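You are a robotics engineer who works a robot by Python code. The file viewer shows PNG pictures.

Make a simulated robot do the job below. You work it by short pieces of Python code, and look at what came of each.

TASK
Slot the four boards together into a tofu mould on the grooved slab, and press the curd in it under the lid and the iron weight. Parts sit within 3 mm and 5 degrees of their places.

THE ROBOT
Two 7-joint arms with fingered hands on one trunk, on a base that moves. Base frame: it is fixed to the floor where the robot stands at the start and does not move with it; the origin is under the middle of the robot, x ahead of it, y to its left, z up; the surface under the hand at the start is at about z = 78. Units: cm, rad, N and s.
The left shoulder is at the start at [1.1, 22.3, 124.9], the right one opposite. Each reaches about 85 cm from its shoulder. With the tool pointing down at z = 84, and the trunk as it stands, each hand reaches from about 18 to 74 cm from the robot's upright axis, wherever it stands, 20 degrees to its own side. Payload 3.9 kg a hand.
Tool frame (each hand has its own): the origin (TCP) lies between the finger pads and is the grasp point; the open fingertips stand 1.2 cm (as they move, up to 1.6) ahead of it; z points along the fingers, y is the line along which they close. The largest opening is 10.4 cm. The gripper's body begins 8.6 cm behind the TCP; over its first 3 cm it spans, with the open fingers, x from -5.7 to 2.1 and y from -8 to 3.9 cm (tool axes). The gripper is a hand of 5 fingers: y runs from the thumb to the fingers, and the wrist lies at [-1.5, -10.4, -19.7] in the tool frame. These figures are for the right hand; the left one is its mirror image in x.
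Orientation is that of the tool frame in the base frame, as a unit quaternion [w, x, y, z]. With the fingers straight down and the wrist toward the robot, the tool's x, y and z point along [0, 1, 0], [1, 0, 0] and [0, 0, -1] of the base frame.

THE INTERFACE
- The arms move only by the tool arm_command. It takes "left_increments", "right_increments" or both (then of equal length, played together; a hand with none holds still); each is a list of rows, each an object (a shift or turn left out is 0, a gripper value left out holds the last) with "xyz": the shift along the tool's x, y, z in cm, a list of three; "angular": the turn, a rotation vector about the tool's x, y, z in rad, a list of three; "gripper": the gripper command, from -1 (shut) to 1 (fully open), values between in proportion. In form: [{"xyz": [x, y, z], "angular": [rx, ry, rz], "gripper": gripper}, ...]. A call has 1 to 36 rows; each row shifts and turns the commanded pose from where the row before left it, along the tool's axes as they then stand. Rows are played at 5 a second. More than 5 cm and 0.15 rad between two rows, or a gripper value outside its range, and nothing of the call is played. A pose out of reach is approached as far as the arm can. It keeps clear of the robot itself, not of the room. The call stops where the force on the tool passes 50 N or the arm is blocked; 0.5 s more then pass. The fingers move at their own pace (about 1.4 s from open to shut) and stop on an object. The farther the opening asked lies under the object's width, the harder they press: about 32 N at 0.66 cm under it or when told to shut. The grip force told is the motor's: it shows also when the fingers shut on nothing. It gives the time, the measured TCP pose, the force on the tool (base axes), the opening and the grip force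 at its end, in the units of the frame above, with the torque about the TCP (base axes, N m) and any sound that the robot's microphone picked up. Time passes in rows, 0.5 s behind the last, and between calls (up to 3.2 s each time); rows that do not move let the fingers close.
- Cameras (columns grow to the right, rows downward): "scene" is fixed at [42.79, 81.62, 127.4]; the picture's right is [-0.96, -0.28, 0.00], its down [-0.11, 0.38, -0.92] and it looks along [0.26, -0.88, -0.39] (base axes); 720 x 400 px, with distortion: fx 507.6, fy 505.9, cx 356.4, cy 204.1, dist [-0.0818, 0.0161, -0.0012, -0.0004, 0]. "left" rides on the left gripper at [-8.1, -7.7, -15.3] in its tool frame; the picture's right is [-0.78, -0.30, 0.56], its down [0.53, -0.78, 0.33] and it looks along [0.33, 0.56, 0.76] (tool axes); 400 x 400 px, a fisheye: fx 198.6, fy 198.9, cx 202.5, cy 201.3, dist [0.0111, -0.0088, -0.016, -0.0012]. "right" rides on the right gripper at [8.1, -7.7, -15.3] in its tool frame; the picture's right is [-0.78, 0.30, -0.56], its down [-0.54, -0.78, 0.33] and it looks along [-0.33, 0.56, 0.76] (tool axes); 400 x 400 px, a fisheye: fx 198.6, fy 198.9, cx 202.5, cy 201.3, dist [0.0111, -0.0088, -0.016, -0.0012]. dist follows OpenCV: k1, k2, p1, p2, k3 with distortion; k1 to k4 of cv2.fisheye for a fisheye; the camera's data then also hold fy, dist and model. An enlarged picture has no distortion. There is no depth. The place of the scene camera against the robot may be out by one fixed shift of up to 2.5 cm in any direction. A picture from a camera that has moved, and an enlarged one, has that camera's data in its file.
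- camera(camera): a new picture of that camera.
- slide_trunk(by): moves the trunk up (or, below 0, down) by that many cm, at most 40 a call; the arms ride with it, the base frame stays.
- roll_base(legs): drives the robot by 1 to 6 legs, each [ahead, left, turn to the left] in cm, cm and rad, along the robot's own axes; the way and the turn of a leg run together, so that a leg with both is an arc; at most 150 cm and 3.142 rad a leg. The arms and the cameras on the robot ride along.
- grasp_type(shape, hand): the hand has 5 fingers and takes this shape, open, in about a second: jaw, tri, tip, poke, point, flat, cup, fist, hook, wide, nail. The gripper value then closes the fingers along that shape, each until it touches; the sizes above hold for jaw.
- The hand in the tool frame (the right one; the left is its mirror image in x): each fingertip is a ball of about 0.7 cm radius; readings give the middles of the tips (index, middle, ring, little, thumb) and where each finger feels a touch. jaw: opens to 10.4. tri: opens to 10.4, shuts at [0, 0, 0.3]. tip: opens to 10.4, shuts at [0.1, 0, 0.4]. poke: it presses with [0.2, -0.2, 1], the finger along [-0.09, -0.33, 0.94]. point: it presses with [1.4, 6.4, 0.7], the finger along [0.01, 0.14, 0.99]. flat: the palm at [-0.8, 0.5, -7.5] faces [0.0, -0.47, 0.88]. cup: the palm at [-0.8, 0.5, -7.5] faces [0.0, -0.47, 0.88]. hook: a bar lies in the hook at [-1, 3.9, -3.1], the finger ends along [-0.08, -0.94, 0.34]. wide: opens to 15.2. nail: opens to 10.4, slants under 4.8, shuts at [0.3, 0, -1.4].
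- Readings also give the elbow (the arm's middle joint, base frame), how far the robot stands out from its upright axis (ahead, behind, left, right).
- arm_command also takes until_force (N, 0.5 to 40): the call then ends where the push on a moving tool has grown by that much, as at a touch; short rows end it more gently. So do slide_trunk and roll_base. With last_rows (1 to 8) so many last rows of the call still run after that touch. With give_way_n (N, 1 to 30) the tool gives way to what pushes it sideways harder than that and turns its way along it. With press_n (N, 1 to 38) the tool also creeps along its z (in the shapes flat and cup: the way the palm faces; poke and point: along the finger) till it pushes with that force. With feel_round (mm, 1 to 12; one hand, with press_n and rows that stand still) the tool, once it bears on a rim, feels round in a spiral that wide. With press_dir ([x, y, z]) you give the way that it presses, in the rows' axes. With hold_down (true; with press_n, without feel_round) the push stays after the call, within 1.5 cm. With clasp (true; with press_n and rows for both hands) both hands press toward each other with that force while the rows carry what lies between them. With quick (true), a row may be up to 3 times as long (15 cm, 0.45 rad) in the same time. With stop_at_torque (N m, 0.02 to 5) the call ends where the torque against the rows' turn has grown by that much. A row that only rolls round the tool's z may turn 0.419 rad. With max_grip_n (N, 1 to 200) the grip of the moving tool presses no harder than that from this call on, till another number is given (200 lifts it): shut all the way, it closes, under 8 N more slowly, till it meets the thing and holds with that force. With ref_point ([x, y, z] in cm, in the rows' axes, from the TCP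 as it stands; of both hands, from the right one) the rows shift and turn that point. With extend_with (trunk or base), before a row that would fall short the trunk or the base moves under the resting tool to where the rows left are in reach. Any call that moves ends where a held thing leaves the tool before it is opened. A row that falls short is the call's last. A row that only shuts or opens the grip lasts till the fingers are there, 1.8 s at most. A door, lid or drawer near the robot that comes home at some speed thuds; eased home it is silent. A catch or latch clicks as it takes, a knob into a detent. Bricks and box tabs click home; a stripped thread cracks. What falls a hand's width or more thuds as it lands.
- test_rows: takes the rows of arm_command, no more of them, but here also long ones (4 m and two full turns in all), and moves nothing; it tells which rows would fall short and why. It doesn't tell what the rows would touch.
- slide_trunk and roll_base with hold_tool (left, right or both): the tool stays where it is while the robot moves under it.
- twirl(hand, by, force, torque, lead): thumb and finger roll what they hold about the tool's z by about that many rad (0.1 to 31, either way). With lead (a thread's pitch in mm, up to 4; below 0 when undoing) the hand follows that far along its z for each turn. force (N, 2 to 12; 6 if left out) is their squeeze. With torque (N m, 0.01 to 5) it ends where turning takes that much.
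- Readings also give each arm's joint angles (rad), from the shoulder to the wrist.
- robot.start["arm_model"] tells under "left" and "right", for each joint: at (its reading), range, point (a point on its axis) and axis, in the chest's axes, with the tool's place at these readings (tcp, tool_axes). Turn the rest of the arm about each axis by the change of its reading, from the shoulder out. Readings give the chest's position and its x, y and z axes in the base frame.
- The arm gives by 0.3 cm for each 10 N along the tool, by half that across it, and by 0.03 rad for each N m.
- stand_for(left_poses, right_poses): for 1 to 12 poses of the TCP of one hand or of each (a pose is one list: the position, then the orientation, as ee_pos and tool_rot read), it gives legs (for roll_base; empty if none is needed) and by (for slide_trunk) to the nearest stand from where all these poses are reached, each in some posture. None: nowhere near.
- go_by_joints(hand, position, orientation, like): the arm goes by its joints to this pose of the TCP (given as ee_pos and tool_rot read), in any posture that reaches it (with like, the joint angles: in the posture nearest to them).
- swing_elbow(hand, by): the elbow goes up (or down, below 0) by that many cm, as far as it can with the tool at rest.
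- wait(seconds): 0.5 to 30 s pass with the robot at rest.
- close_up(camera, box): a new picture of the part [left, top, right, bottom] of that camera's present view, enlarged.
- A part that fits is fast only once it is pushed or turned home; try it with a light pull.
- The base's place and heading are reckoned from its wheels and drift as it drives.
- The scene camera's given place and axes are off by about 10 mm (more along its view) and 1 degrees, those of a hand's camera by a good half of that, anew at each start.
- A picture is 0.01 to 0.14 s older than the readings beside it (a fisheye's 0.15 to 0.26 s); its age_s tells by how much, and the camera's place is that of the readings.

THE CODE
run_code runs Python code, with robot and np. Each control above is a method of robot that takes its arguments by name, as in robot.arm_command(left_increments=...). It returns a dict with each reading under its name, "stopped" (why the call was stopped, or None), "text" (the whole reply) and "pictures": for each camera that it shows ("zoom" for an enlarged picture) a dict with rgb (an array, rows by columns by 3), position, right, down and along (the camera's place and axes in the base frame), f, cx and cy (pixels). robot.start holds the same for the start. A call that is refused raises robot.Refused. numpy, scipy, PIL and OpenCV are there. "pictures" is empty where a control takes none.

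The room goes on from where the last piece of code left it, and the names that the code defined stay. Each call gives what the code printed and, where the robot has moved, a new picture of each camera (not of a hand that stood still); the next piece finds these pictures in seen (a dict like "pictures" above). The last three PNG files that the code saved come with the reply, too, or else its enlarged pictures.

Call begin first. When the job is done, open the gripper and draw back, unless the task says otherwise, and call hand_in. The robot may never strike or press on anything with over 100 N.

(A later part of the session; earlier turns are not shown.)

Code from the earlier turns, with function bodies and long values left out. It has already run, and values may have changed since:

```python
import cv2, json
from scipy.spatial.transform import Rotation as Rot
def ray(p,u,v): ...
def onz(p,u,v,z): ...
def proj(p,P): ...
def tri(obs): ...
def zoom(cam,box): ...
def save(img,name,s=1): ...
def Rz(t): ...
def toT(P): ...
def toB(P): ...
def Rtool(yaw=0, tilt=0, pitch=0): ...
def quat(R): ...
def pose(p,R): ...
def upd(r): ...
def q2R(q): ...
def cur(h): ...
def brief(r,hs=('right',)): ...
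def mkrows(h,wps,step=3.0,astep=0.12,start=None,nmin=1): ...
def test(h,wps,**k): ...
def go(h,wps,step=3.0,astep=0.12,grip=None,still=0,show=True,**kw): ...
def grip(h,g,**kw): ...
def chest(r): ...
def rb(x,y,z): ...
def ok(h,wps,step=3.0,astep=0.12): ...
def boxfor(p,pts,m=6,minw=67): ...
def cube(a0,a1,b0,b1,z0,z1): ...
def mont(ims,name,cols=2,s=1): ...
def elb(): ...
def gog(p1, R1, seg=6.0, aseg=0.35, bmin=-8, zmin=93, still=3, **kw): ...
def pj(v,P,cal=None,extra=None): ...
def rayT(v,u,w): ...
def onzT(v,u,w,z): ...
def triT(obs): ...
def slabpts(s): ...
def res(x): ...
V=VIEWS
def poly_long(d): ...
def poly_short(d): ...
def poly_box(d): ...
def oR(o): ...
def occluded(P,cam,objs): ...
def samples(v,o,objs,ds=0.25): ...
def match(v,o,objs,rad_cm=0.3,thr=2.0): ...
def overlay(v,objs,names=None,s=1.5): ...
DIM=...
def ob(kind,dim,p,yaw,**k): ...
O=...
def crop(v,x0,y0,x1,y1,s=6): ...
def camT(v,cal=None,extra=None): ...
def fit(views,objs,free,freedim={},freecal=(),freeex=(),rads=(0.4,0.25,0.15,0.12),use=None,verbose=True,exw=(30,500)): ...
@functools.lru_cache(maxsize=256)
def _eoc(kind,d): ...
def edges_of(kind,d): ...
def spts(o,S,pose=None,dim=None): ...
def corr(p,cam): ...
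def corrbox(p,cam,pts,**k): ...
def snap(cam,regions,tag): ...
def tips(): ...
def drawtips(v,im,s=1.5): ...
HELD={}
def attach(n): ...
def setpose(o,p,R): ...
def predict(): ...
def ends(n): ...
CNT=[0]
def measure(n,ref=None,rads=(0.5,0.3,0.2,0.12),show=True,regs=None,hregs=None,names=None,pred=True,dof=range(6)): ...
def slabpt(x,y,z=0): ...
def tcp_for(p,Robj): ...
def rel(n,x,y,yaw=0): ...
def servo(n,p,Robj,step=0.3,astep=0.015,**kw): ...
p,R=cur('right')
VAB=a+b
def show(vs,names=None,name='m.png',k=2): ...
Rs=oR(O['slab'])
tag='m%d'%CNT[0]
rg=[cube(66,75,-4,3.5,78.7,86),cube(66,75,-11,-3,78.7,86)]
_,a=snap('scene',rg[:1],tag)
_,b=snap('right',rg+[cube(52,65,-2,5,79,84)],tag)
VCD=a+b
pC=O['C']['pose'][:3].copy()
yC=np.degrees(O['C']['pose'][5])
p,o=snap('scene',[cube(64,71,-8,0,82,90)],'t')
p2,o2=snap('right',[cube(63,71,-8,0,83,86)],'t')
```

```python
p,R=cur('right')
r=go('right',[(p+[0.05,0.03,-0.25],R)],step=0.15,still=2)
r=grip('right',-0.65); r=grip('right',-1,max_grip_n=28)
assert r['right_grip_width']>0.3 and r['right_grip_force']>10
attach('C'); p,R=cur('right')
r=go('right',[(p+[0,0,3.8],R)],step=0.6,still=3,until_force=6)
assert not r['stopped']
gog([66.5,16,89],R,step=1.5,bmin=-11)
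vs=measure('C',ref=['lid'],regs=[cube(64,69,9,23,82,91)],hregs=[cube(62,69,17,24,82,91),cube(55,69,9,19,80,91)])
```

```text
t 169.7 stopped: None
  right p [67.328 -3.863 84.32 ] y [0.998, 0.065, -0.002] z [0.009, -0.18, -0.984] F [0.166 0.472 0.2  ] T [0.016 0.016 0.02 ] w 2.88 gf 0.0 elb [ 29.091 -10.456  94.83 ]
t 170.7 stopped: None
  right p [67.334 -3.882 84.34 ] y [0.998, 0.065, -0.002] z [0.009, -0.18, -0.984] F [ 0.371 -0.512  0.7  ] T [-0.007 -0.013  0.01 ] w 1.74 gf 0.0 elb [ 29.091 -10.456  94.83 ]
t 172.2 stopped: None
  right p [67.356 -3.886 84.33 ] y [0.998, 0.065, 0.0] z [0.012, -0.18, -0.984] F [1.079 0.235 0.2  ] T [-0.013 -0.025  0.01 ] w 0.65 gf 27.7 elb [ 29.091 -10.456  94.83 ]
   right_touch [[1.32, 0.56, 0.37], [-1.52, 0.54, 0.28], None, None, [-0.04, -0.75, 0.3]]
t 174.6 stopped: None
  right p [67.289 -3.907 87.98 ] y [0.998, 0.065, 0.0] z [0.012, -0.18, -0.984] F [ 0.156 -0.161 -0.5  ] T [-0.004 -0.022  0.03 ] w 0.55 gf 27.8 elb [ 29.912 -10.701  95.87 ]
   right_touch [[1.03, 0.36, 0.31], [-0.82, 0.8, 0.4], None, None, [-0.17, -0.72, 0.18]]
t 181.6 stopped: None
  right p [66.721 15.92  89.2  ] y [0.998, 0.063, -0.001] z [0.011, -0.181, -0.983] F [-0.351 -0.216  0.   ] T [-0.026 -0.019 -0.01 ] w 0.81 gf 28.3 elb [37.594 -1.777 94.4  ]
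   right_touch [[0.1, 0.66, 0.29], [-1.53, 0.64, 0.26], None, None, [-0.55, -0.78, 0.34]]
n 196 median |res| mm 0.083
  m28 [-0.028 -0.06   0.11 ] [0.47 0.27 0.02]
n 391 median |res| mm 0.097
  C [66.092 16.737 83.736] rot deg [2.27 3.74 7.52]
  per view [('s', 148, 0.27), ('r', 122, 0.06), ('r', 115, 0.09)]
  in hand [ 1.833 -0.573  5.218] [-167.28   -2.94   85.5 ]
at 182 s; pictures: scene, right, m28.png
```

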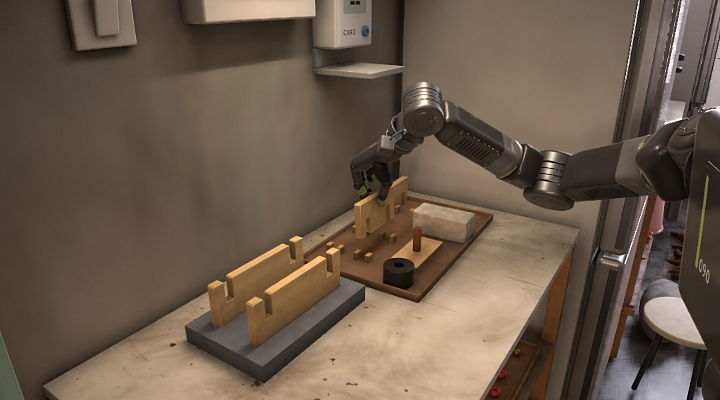

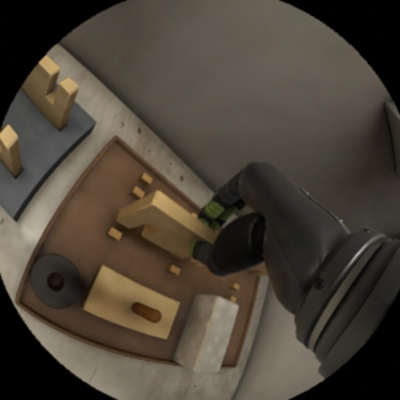

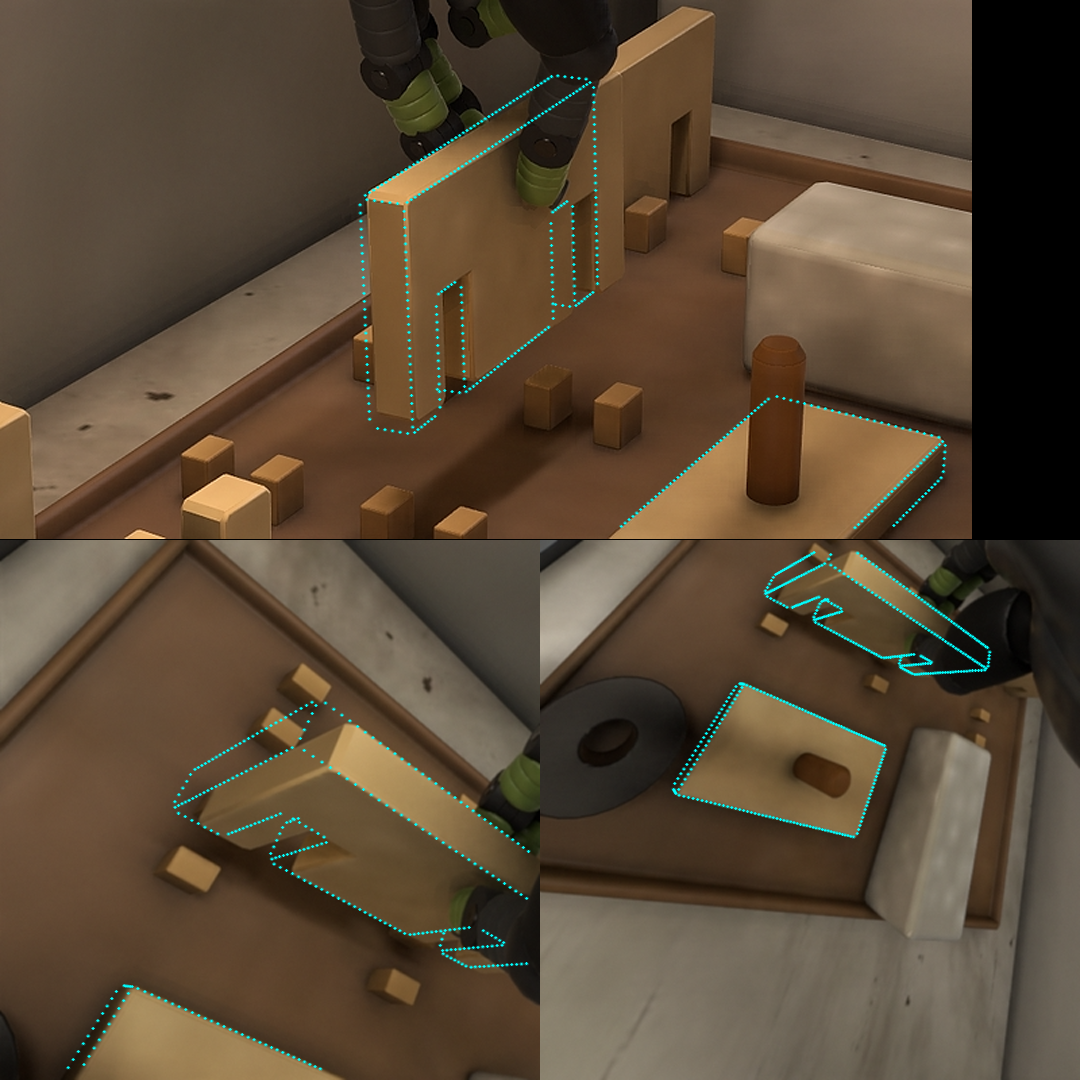

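```python
r=grip('right',-1,max_grip_n=14); print(r['right_fingertips'])
def cost(vs,n,rad=0.15):
    c=0
    for v in vs:
        m=match(v,O[n],list(O.values()),rad)
        if m and len(m['S']): 
            rr=((pj(m['v'],spts(m['o'],m['S'])[0])-m['q'])*m['n']).sum(1)/m['sc']; c+=np.exp(-0.5*(rr/0.04)**2).sum()
    return c
def multifit(vs,n,base,offs,dof=range(6)):
    best=None
    for d in offs:
        O[n]['pose'][:]=base+np.r_[d[:3],np.radians(d[3:])]
        try: fit(vs,O,{n:list(dof)},rads=(0.5,0.3,0.2,0.12),verbose=False)
        except Exception as ex: continue
        c=cost(vs,n); print('   ',round(c),O[n]['pose'][:3],np.degrees(O[n]['pose'][3:]).round(1))
        if best is None or c>best[0]: best=(c,O[n]['pose'].copy())
    O[n]['pose'][:]=best[1]
    if HELD.get('n')==n: attach(n); print('  in hand',HELD['t'],Rot.from_matrix(HELD['R']).as_euler('xyz',degrees=True).round(2))
CNT[0]+=1; tag='m%d'%CNT[0]
_,a=snap('scene',[cube(64,69,9,23,82,91)],tag); _,b=snap('right',[cube(62,69,15,24,82,91)],tag); vs=a+b
p,R=cur('right')
multifit(vs,'C',np.r_[p[0],p[1]-0.5,p[2]-5.6,0,0,np.radians(4)],[np.array(d,float) for d in [(0,0,0,0,0,0),(-0.3,0,0,0,3,3),(-0.3,-0.3,0,0,3,0),(0,-0.5,0,-2,0,3)]])
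show(vs,['C'],k=1)
```

```text
t 182.6 stopped: None
  right p [66.728 15.964 89.21 ] y [0.998, 0.065, -0.001] z [0.011, -0.181, -0.983] F [-0.216  0.351  0.1  ] T [-0.054 -0.028  0.   ] w 0.64 gf 14.6 elb [37.594 -1.777 94.4  ]
   right_touch [[0.78, 0.51, 0.27], [-1.02, 0.85, 0.38], None, None, [-0.5, -0.68, 0.31]]
[[0.95, 0.91, 0.38], [-0.86, 1.31, 0.4], [-2.47, -0.5, -6.61], [-3.72, -0.59, -7.08], [-0.57, -1.14, 0.21]]
    65 [66.824 15.482 83.27 ] [-0.6  2.   5. ]
    141 [66.614 15.068 83.022] [-1.3  6.7 10.8]
    108 [66.545 14.397 83.079] [-3.5  7.1  2.6]
    139 [66.632 14.997 83.141] [-2.1  5.5 10. ]
  in hand [ 0.251 -0.167  6.246] [-170.85   -5.23   81.89]
at 183 s; pictures: scene, m.png
```

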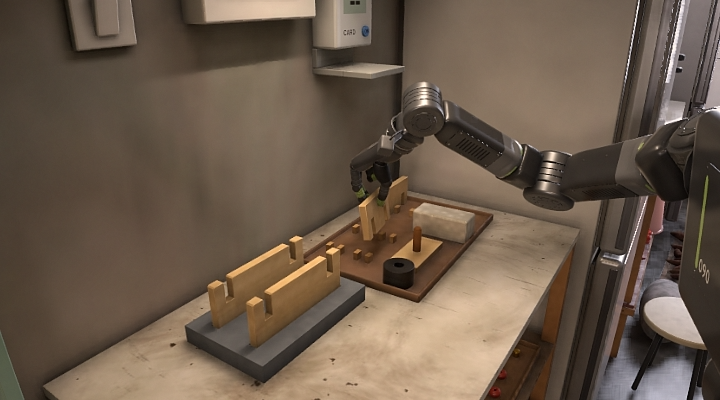

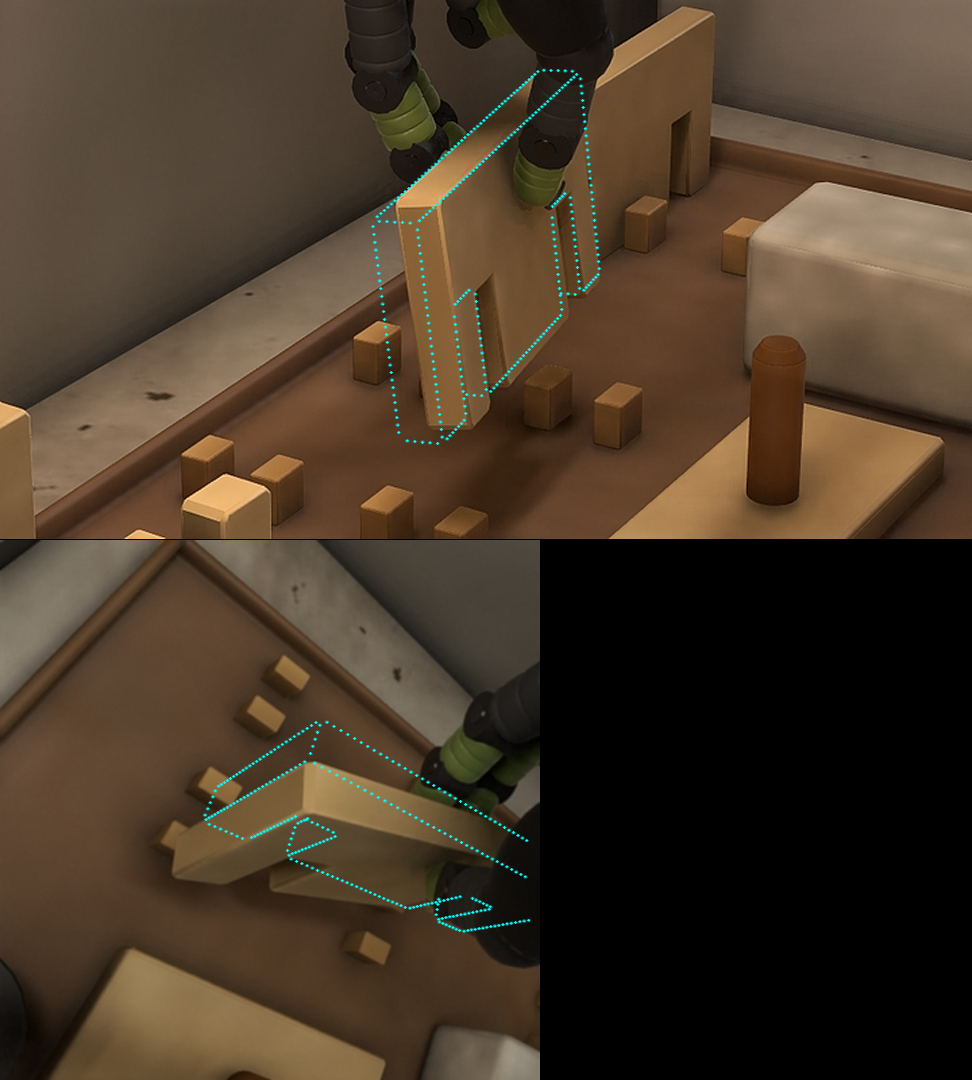

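```python
base=np.r_[p[0]-0.3,p[1]-0.6,p[2]-5.9,np.radians([0,8,17])]
multifit(vs,'C',base,[np.array(d,float) for d in [(0,0,0,0,0,0),(-0.3,0,0,0,0,3),(-0.3,-0.4,0,-2,0,0),(0,-0.5,0,-2,0,3),(-0.3,0.3,0.2,2,0,0)]])
r=upd(robot.wait(seconds=2)); brief(r); print(r['right_fingertips'])
vs=measure('C',regs=[cube(63,69,9,23,82,91)],hregs=[cube(62,69,15,24,82,91)])
```

```text
200 [65.647 16.275 83.453] [ 5.7  9.4 18.4]
    118 [65.758 15.427 83.302] [ 5.1 10.4 21.7]
    248 [66.361 14.621 83.016] [ 2.7 10.  15.3]
    107 [65.899 15.34  83.521] [ 1.7  8.1 21.6]
    254 [65.419 16.225 83.803] [ 2.9  8.7 15.4]
  in hand [ 1.322 -1.285  5.256] [-166.76   -6.4    76.95]
t 184.6 stopped: None
  right p [66.731 15.955 89.21 ] y [0.998, 0.063, -0.001] z [0.011, -0.181, -0.983] F [-0.542 -0.276 -0.2  ] T [-0.028  0.023  0.01 ] w 0.71 gf 14.1 elb [37.594 -1.777 94.4  ]
   right_touch [[0.97, 0.62, 0.39], [-0.84, 0.6, 0.25], None, None, [-0.18, -0.75, 0.28]]
[[1.02, 1.16, 0.42], [-0.89, 1.12, 0.37], [-2.47, -0.5, -6.61], [-3.72, -0.59, -7.08], [-0.08, -1.26, 0.28]]
n 142 median |res| mm 0.203
  C [65.59  16.336 83.896] rot deg [ 4.69  6.08 12.71]
  per view [('s', 94, 0.39), ('r', 42, 0.15)]
  in hand [ 1.411 -1.111  5.144] [-164.96   -4.3    79.98]
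at 185 s; pictures: scene, m30.png
```

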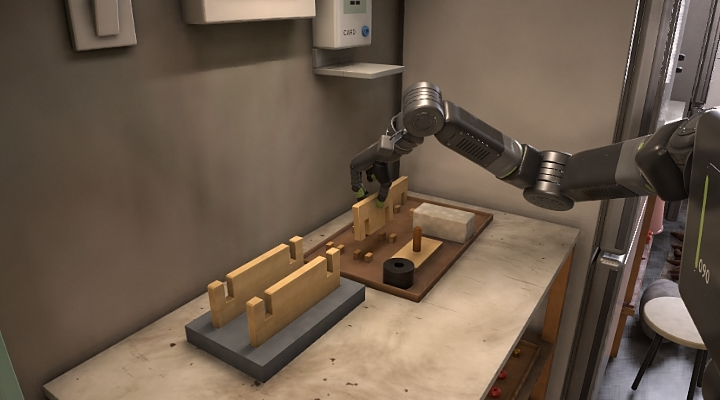

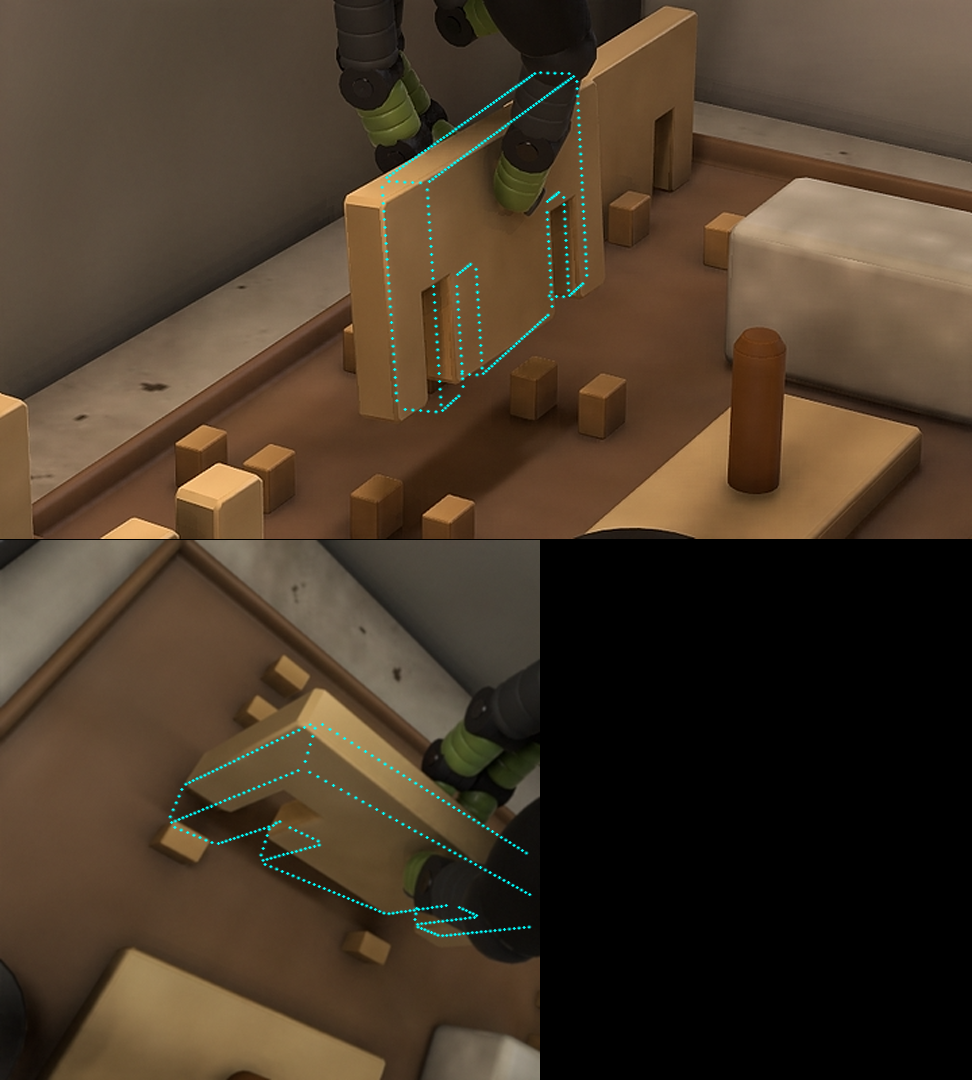

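```python
p,R=cur('right')
multifit(vs,'C',np.r_[p[0],p[1],p[2]-5.7,np.radians([0,2,4])],[np.array(d,float) for d in [(0,0,0,0,0,0),(-0.3,0,0,0,2,0),(-0.3,-0.4,0,-2,0,0),(-0.2,0.3,0.2,2,0,-2)]])
for k in range(3):
    r=upd(robot.wait(seconds=1.0)); print(r['right_fingertips'],r['right_grip_force'])
    vs=measure('C',regs=[cube(63,69,9,23,82,91)],hregs=[cube(62,69,15,24,82,91)],show=k==2)
```

```text
284 [66.195 16.135 83.42 ] [0.3 4.4 2. ]
    273 [66.177 16.147 83.437] [0.3 4.5 2.1]
    318 [66.249 15.857 83.359] [1.  4.9 2.9]
    280 [66.192 16.125 83.421] [0.2 4.6 2. ]
  in hand [ 0.997 -0.484  5.767] [-168.53   -4.87   89.82]
[[0.89, 1.1, 0.36], [-0.89, 1.12, 0.37], [-2.47, -0.5, -6.61], [-3.72, -0.59, -7.08], [-0.04, -1.32, 0.24]] 13.7
n 362 median |res| mm 0.127
  C [66.351 15.94  83.369] rot deg [ 0.49  3.45 -0.72]
  per view [('s', 252, 0.15), ('r', 104, 0.16)]
  in hand [ 1.068 -0.386  5.743] [-169.05   -4.15   93.66]
[[0.89, 1.1, 0.36], [-0.89, 1.12, 0.37], [-2.47, -0.5, -6.61], [-3.72, -0.59, -7.08], [-0.04, -1.32, 0.24]] 14.7
n 377 median |res| mm 0.128
  C [66.367 15.918 83.355] rot deg [ 0.53  3.43 -0.79]
  per view [('s', 256, 0.16), ('r', 115, 0.13)]
  in hand [ 1.05  -0.361  5.76 ] [-169.01   -4.14   93.73]
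[[0.89, 1.1, 0.36], [-0.89, 1.12, 0.37], [-2.47, -0.5, -6.61], [-3.72, -0.59, -7.08], [-0.04, -1.32, 0.24]] 13.8
n 366 median |res| mm 0.123
  C [66.365 15.925 83.357] rot deg [ 0.54  3.42 -0.79]
  per view [('s', 249, 0.15), ('r', 111, 0.12)]
  in hand [ 1.057 -0.363  5.757] [-168.99   -4.13   93.73]
at 188 s; pictures: scene, m33.png
```

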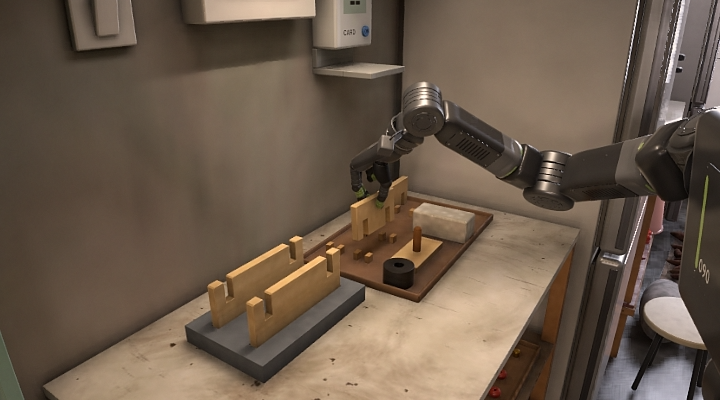

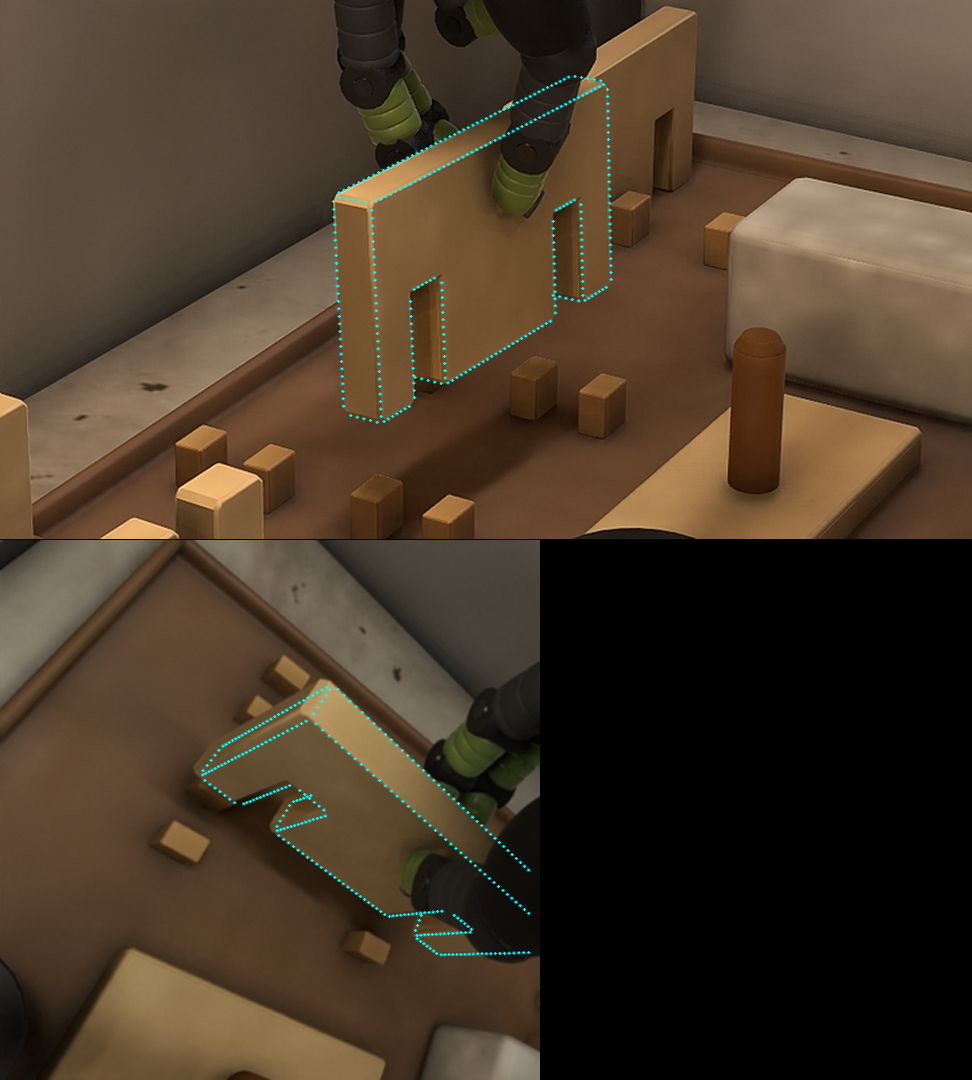

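```python
def mould():
    a,b=O['A'],O['B']; 
    def notch(o,s): return o['pose'][:3]+oR(o)@np.array([0,s*DIM['long'][5]/2,6.0])
    out={}
    for s in(-1,1):
        m=(notch(a,s)+notch(b,s))/2; d=notch(b,s)-notch(a,s); out[s]=(m,np.degrees(np.arctan2(d[1],d[0])))
    return out
MO=mould(); print(MO)
ZS=O['slab']['pose'][2]
def tgt(s,h): 
    m,y=MO[s]; return np.array([m[0],m[1],ZS+h]),Rz(np.radians(y+90))
def relS(n,s):
    p,Rr=tgt(s,0); o=O[n]; d=(o['pose'][:3]-p)@Rs; e=Rot.from_matrix(Rs.T@oR(o)@Rr.T@Rs).as_euler('xyz',degrees=True); print('  rel(a,b,z)',n,d,'rot about a,b,z',e.round(2)); return d,e
pt,Rt=tcp_for(*tgt(-1,8.2)); print(pt)
gog([64,22,94.5],Rtool(10,-10),step=1.5,bmin=-11) and gog([65,28,95],Rtool(60,-10),step=1.5,astep=0.08,bmin=-11) and gog(pt,Rt,step=1.5,astep=0.08)
r=upd(robot.wait(seconds=1.0)); print(r['right_fingertips'])
def regsS(s):
    y=s*7.24
    sc=[[slabpt(x,y+dy,z) for x in(-7,7) for dy in(-2,2) for z in(3,14)]]
    hd=[[slabpt(x,y+dy,z) for x in(-7,-1) for dy in(-2.5,2.5) for z in(2,13)],[slabpt(x,y+dy,z) for x in(1,7) for dy in(-2.5,2.5) for z in(2,11)]]
    return dict(regs=sc,hregs=hd)
vs=measure('C',ref=['slab','A','B'],**regsS(-1)); relS('C',-1)
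```

```text
{-1: (array([65.845, 36.949, 86.268]), np.float64(1.1905104096523456)), 1: (array([65.51 , 51.421, 86.258]), np.float64(1.1903064040456826))}
[65.755 36.963 95.157]
t 189.8 stopped: None
  right p [64.279 21.934 94.73 ] y [0.984, 0.177, 0.003] z [0.034, -0.172, -0.985] F [ 0.577  0.497 -0.9  ] T [-0.001 -0.032  0.01 ] w 0.73 gf 13.9 elb [40.531  1.979 95.73 ]
   right_touch [[0.86, 0.69, 0.34], [-0.82, 0.64, 0.25], None, None, [-0.01, -0.88, 0.28]]
t 193.9 stopped: None
  right p [65.091 28.073 94.92 ] y [0.506, 0.862, -0.005] z [0.15, -0.093, -0.984] F [ 0.261  0.502 -1.3  ] T [-0.006  0.019 -0.02 ] w 0.74 gf 14.1 elb [41.224  2.575 96.39 ]
   right_touch [[0.97, 0.65, 0.39], [-0.81, 0.64, 0.37], None, None, [0.0, -0.74, 0.33]]
t 197.4 stopped: None
  right p [65.715 37.035 95.09 ] y [-0.101, 0.993, 0.055] z [0.192, 0.074, -0.979] F [-0.607 -0.401 -1.4  ] T [-0.003  0.01   0.01 ] w 0.74 gf 14.0 elb [43.965  9.71  98.26 ]
   right_touch [[1.01, 0.67, 0.47], [-0.8, 0.59, 0.25], None, None, [-0.03, -0.88, 0.34]]
[[0.97, 1.22, 0.43], [-0.83, 1.04, 0.29], [-2.47, -0.5, -6.61], [-3.72, -0.59, -7.08], [0.2, -1.29, 0.32]]
n 437 median |res| mm 0.092
  m34 [ 0.079 -0.004 -0.071] [0.1  0.29 0.05]
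n 540 median |res| mm 0.133
  C [65.525 37.046 89.479] rot deg [-0.72 -0.41 89.05]
  per view [('s', 263, 0.19), ('r', 163, 0.14), ('r', 108, 0.14)]
  in hand [ 1.286 -0.277  5.458] [-169.8    -3.97   96.1 ]
  rel(a,b,z) C [-0.318  0.103  8.386] rot about a,b,z [ 0.42 -0.72 -2.14]
at 198 s; pictures: scene, right, m34.png
```

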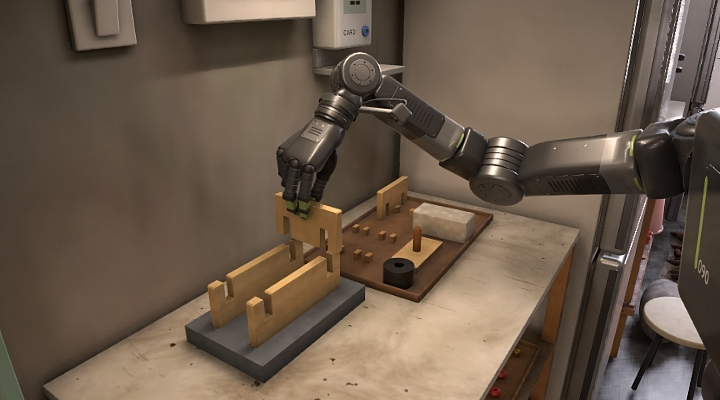

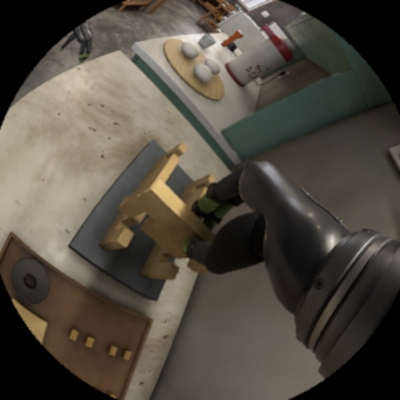

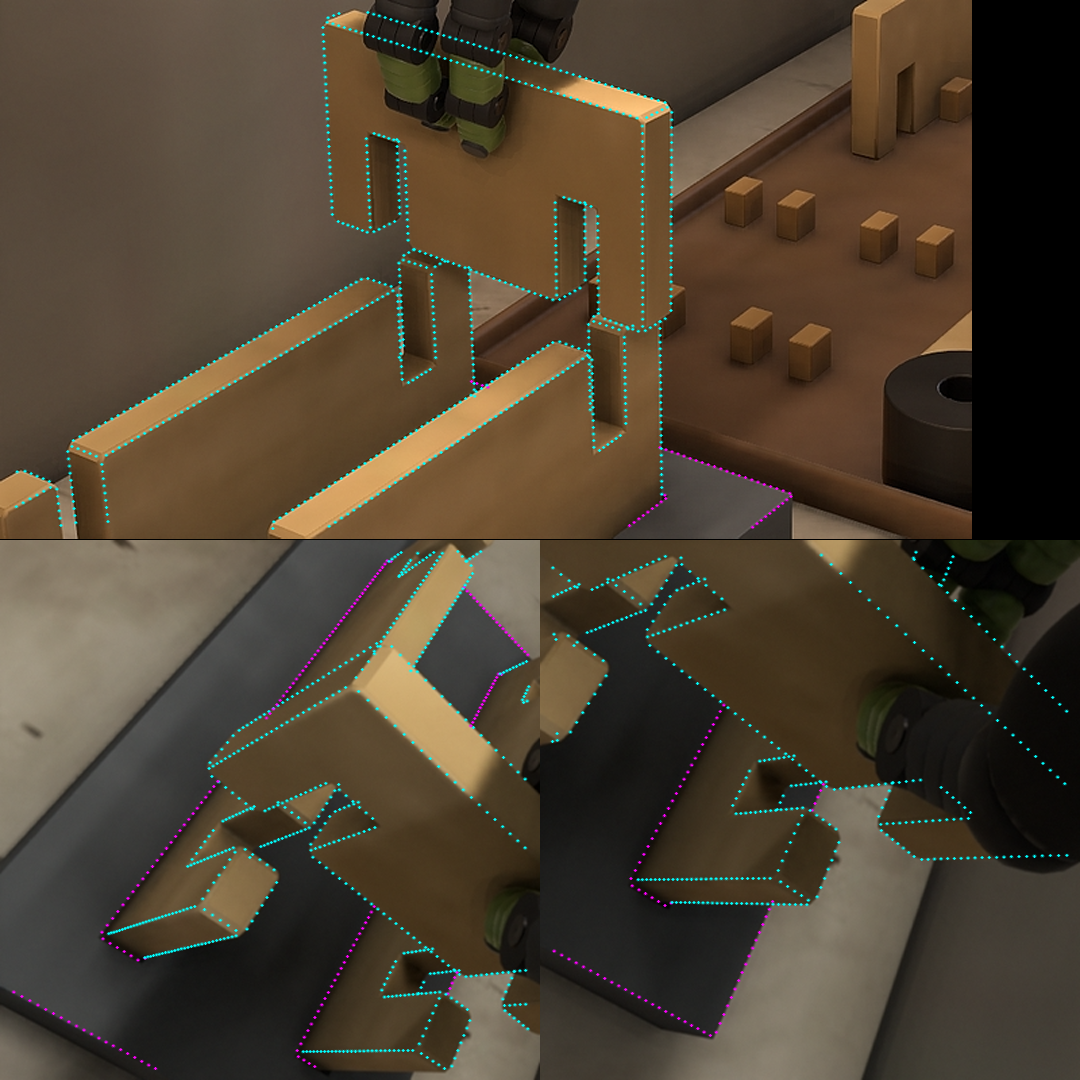

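```python
def stepS(n,s,h,show=False,uf=3,step=0.2,**k):
    r=servo(n,*tgt(s,h),step=step,astep=0.01,until_force=uf,**k)
    vs=measure(n,ref=['slab','A','B'],show=show,**regsS(s)); d,e=relS(n,s); return r,d,e,vs
r,d,e,vs=stepS('C',-1,7.7)
r,d,e,vs=stepS('C',-1,7.25,show=True)
```

```text
t 200.2 stopped: None
  right p [66.109 36.981 94.42 ] y [-0.139, 0.989, 0.052] z [0.175, 0.076, -0.982] F [ 0.246 -0.447 -1.   ] T [-0.007 -0.013  0.03 ] w 0.75 gf 14.0 elb [43.985 10.146 98.11 ]
   right_touch [[0.93, 0.71, 0.42], [-0.76, 0.63, 0.33], None, None, [-0.02, -0.79, 0.28]]
n 447 median |res| mm 0.132
  m35 [ 0.075 -0.037 -0.07 ] [0.14 0.3  0.03]
n 524 median |res| mm 0.152
  C [65.951 36.905 88.706] rot deg [-0.15  0.54 92.46]
  per view [('s', 249, 0.2), ('r', 158, 0.17), ('r', 111, 0.19)]
  in hand [ 1.212 -0.349  5.576] [-169.88   -4.44   94.8 ]
  rel(a,b,z) C [ 0.105 -0.047  7.613] rot about a,b,z [-0.54 -0.15  1.27]
t 201.6 stopped: None
  right p [66.188 36.733 93.99 ] y [-0.115, 0.992, 0.058] z [0.173, 0.077, -0.982] F [ 0.251 -0.131 -1.   ] T [-0.007 -0.013  0.03 ] w 0.74 gf 13.9 elb [43.975  9.745 98.02 ]
   right_touch [[0.89, 0.72, 0.41], [-0.84, 0.64, 0.22], None, None, [-0.01, -0.76, 0.27]]
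n 396 median |res| mm 0.112
  m36 [-0.085  0.067  0.04 ] [0.1  0.13 0.08]
n 532 median |res| mm 0.155
  C [65.845 36.732 88.359] rot deg [ 0.47  1.09 93.23]
  per view [('s', 257, 0.22), ('r', 167, 0.17), ('r', 102, 0.21)]
  in hand [ 1.351 -0.286  5.469] [-169.3    -4.93   92.55]
  rel(a,b,z) C [-0.005 -0.217  7.266] rot about a,b,z [-1.09  0.47  2.03]
at 202 s; pictures: scene, right, m36.png
```

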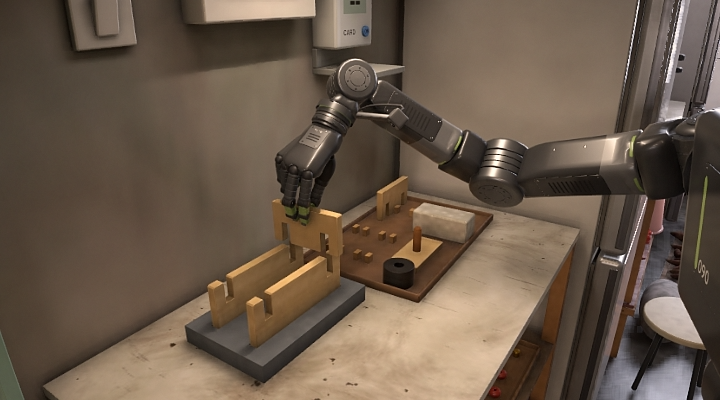

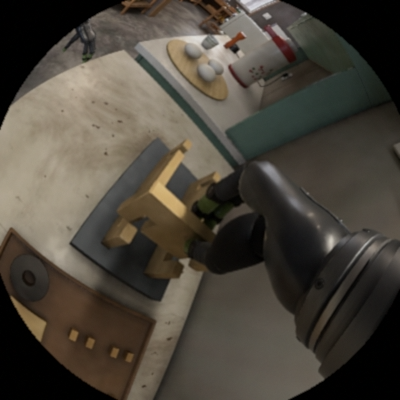

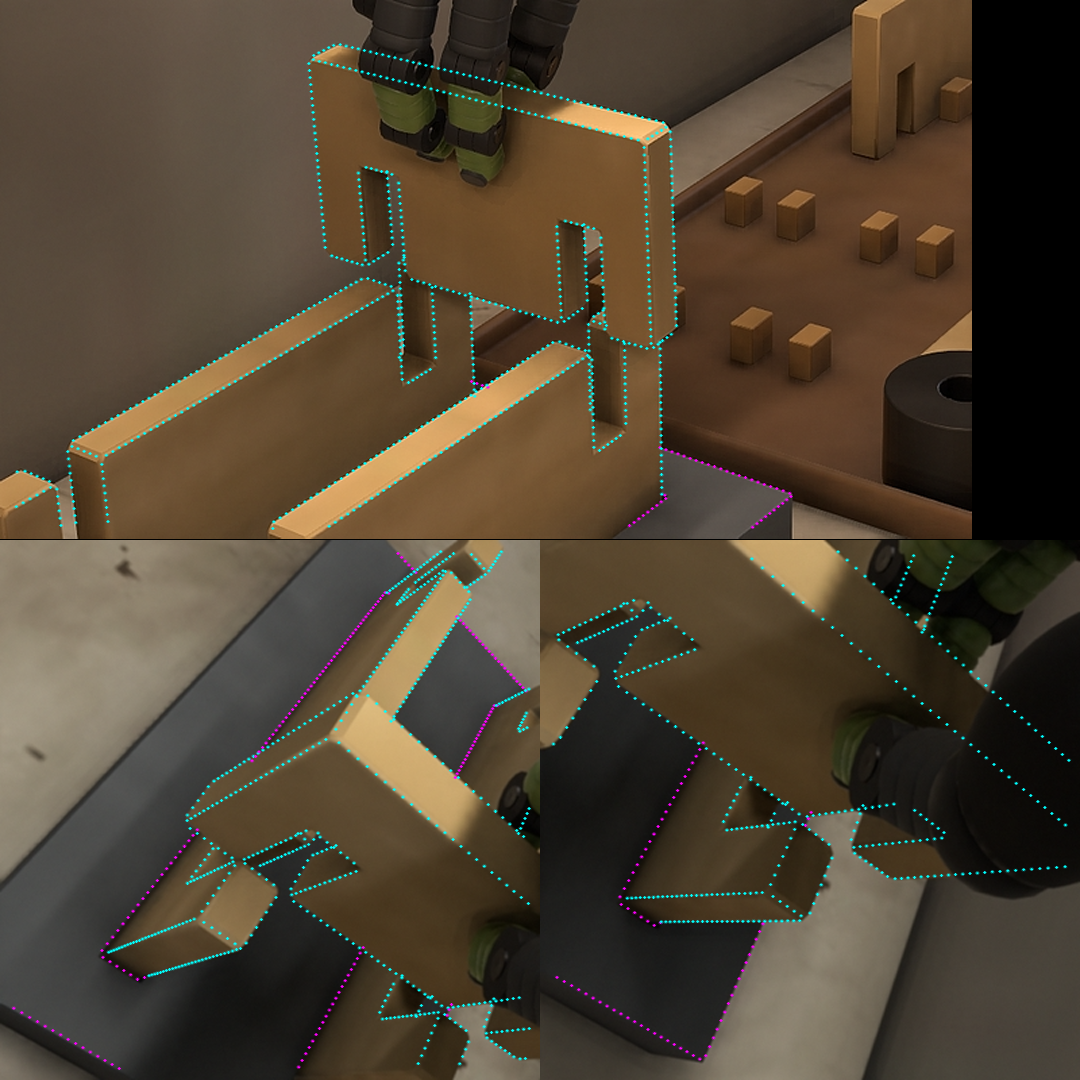

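```python
r,d,e,vs=stepS('C',-1,7.15,step=0.1)
if abs(d[0])<0.15:
    r,d,e,vs=stepS('C',-1,5.5)
    if not r['stopped']: r,d,e,vs=stepS('C',-1,3.8,show=True)
```

```text
t 203.4 stopped: None
  right p [66.001 36.958 93.85 ] y [-0.083, 0.993, 0.08] z [0.181, 0.094, -0.979] F [ 0.632 -0.01  -0.8  ] T [0.004 0.022 0.01 ] w 0.74 gf 13.6 elb [43.455  9.497 97.24 ]
   right_touch [[0.91, 0.71, 0.35], [-0.78, 0.64, 0.32], None, None, [-0.01, -0.67, 0.26]]
n 405 median |res| mm 0.104
  m37 [ 0.022 -0.203  0.054] [ 0.15  0.15 -0.02]
n 513 median |res| mm 0.149
  C [65.884 37.002 88.202] rot deg [-0.05 -0.09 91.56]
  per view [('s', 259, 0.19), ('r', 150, 0.17), ('r', 98, 0.22)]
  in hand [ 1.169 -0.396  5.512] [-169.47   -5.     92.32]
  rel(a,b,z) C [0.039 0.052 7.109] rot about a,b,z [ 0.09 -0.05  0.37]
t 206.2 stopped: None
  right p [66.033 36.957 92.5  ] y [-0.077, 0.994, 0.078] z [0.179, 0.091, -0.98] F [-0.572 -0.18  -0.8  ] T [ 0.016  0.016 -0.02 ] w 0.76 gf 14.1 elb [43.021  9.643 96.25 ]
   right_touch [[0.93, 0.78, 0.4], [-0.89, 0.56, 0.29], None, None, [-0.02, -0.78, 0.25]]
n 434 median |res| mm 0.099
  m38 [-0.123 -0.092 -0.001] [0.1  0.24 0.06]
n 443 median |res| mm 0.122
  C [65.783 36.988 86.764] rot deg [ 0.39  0.05 91.63]
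  per view [('s', 221, 0.16), ('r', 148, 0.16), ('r', 68, 0.2)]
  in hand [ 1.305 -0.397  5.578] [-169.1    -4.95   91.9 ]
  rel(a,b,z) C [-0.061  0.04   5.671] rot about a,b,z [-0.05  0.39  0.44]
t 209.0 stopped: None
  right p [65.946 36.867 90.7  ] y [-0.069, 0.995, 0.076] z [0.19, 0.088, -0.978] F [ 0.462  1.194 -0.9  ] T [-0.007 -0.013 -0.03 ] w 0.86 gf 14.3 elb [42.807  8.695 95.52 ]
   right_touch [[0.86, 0.7, 0.41], [-0.95, 0.62, 0.35], None, None, [0.07, -0.81, 0.32]]
n 489 median |res| mm 0.116
  m39 [ 0.014  0.012 -0.042] [0.03 0.17 0.04]
n 371 median |res| mm 0.102
  C [65.708 36.94  84.89 ] rot deg [ 0.78 -0.59 91.76]
  per view [('s', 199, 0.14), ('r', 106, 0.1), ('r', 60, 0.12)]
  in hand [ 1.363 -0.352  5.642] [-168.08   -4.13   91.42]
  rel(a,b,z) C [-0.138 -0.007  3.797] rot about a,b,z [0.59 0.79 0.57]
at 209 s; pictures: scene, right, m39.png
```

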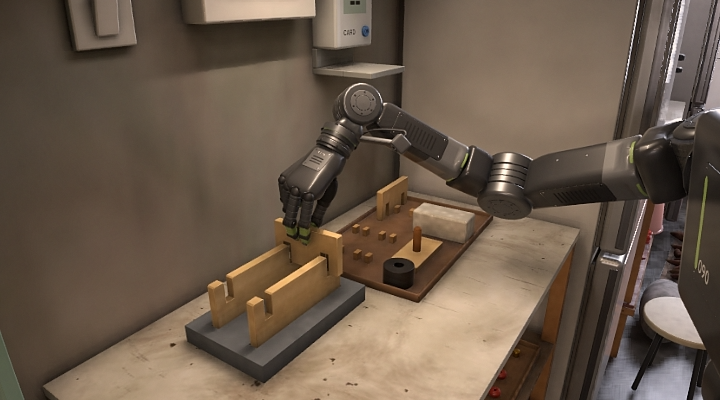

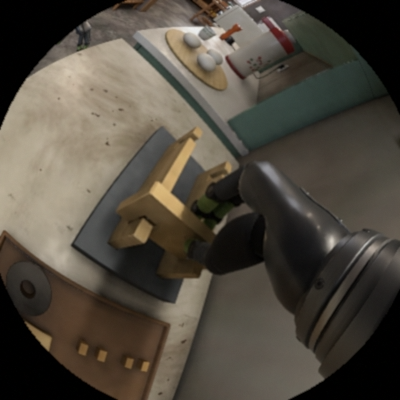

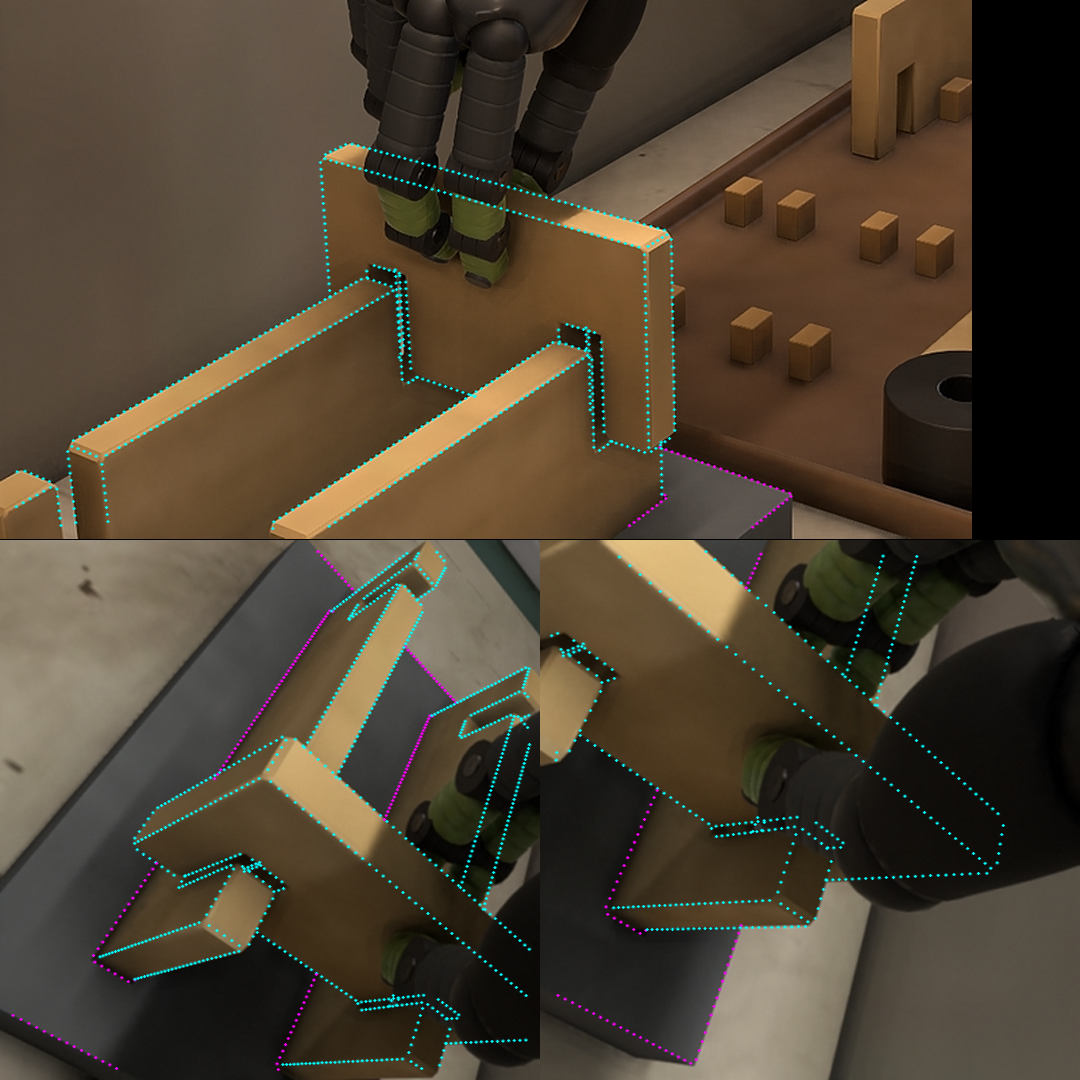

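```python
r,d,e,vs=stepS('C',-1,3.65,step=0.06)
r,d,e,vs=stepS('C',-1,2.6,step=0.1,show=True)
```

```text
t 210.4 stopped: None
  right p [65.97  36.958 90.28 ] y [-0.058, 0.996, 0.071] z [0.203, 0.081, -0.976] F [ 0.03  -0.095 -0.1  ] T [-0.013 -0.025  0.04 ] w 0.86 gf 13.8 elb [42.667  9.07  94.98 ]
   right_touch [[0.95, 0.71, 0.43], [-0.85, 0.64, 0.33], None, None, [0.0, -0.78, 0.38]]
n 483 median |res| mm 0.112
  m40 [0.003 0.036 0.048] [0.08 0.12 0.01]
n 362 median |res| mm 0.11
  C [65.759 36.948 84.692] rot deg [ 0.39  0.26 91.2 ]
  per view [('s', 181, 0.15), ('r', 113, 0.13), ('r', 62, 0.13)]
  in hand [ 1.365 -0.393  5.409] [-167.73   -4.66   91.22]
  rel(a,b,z) C [-0.086 -0.     3.599] rot about a,b,z [-0.26  0.39  0.01]
t 213.3 stopped: None
  right p [65.966 36.904 89.42 ] y [-0.061, 0.995, 0.073] z [0.211, 0.085, -0.974] F [ 0.406 -0.291 -0.4  ] T [ 0.044 -0.007  0.02 ] w 0.85 gf 14.8 elb [42.071  8.767 94.43 ]
   right_touch [[0.91, 0.73, 0.4], [-0.87, 0.59, 0.26], None, None, [-0.04, -0.63, 0.28]]
n 500 median |res| mm 0.106
  m41 [ 0.057 -0.057 -0.002] [-0.04  0.07  0.04]
n 346 median |res| mm 0.1
  C [65.748 36.936 83.672] rot deg [-0.49 -0.13 91.29]
  per view [('s', 183, 0.13), ('r', 105, 0.1), ('r', 52, 0.11)]
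  in hand [ 1.446 -0.376  5.555] [-168.18   -4.46   91.29]
  rel(a,b,z) C [-0.097 -0.011  2.579] rot about a,b,z [ 0.13 -0.49  0.1 ]
at 213 s; pictures: scene, right, m41.png
```

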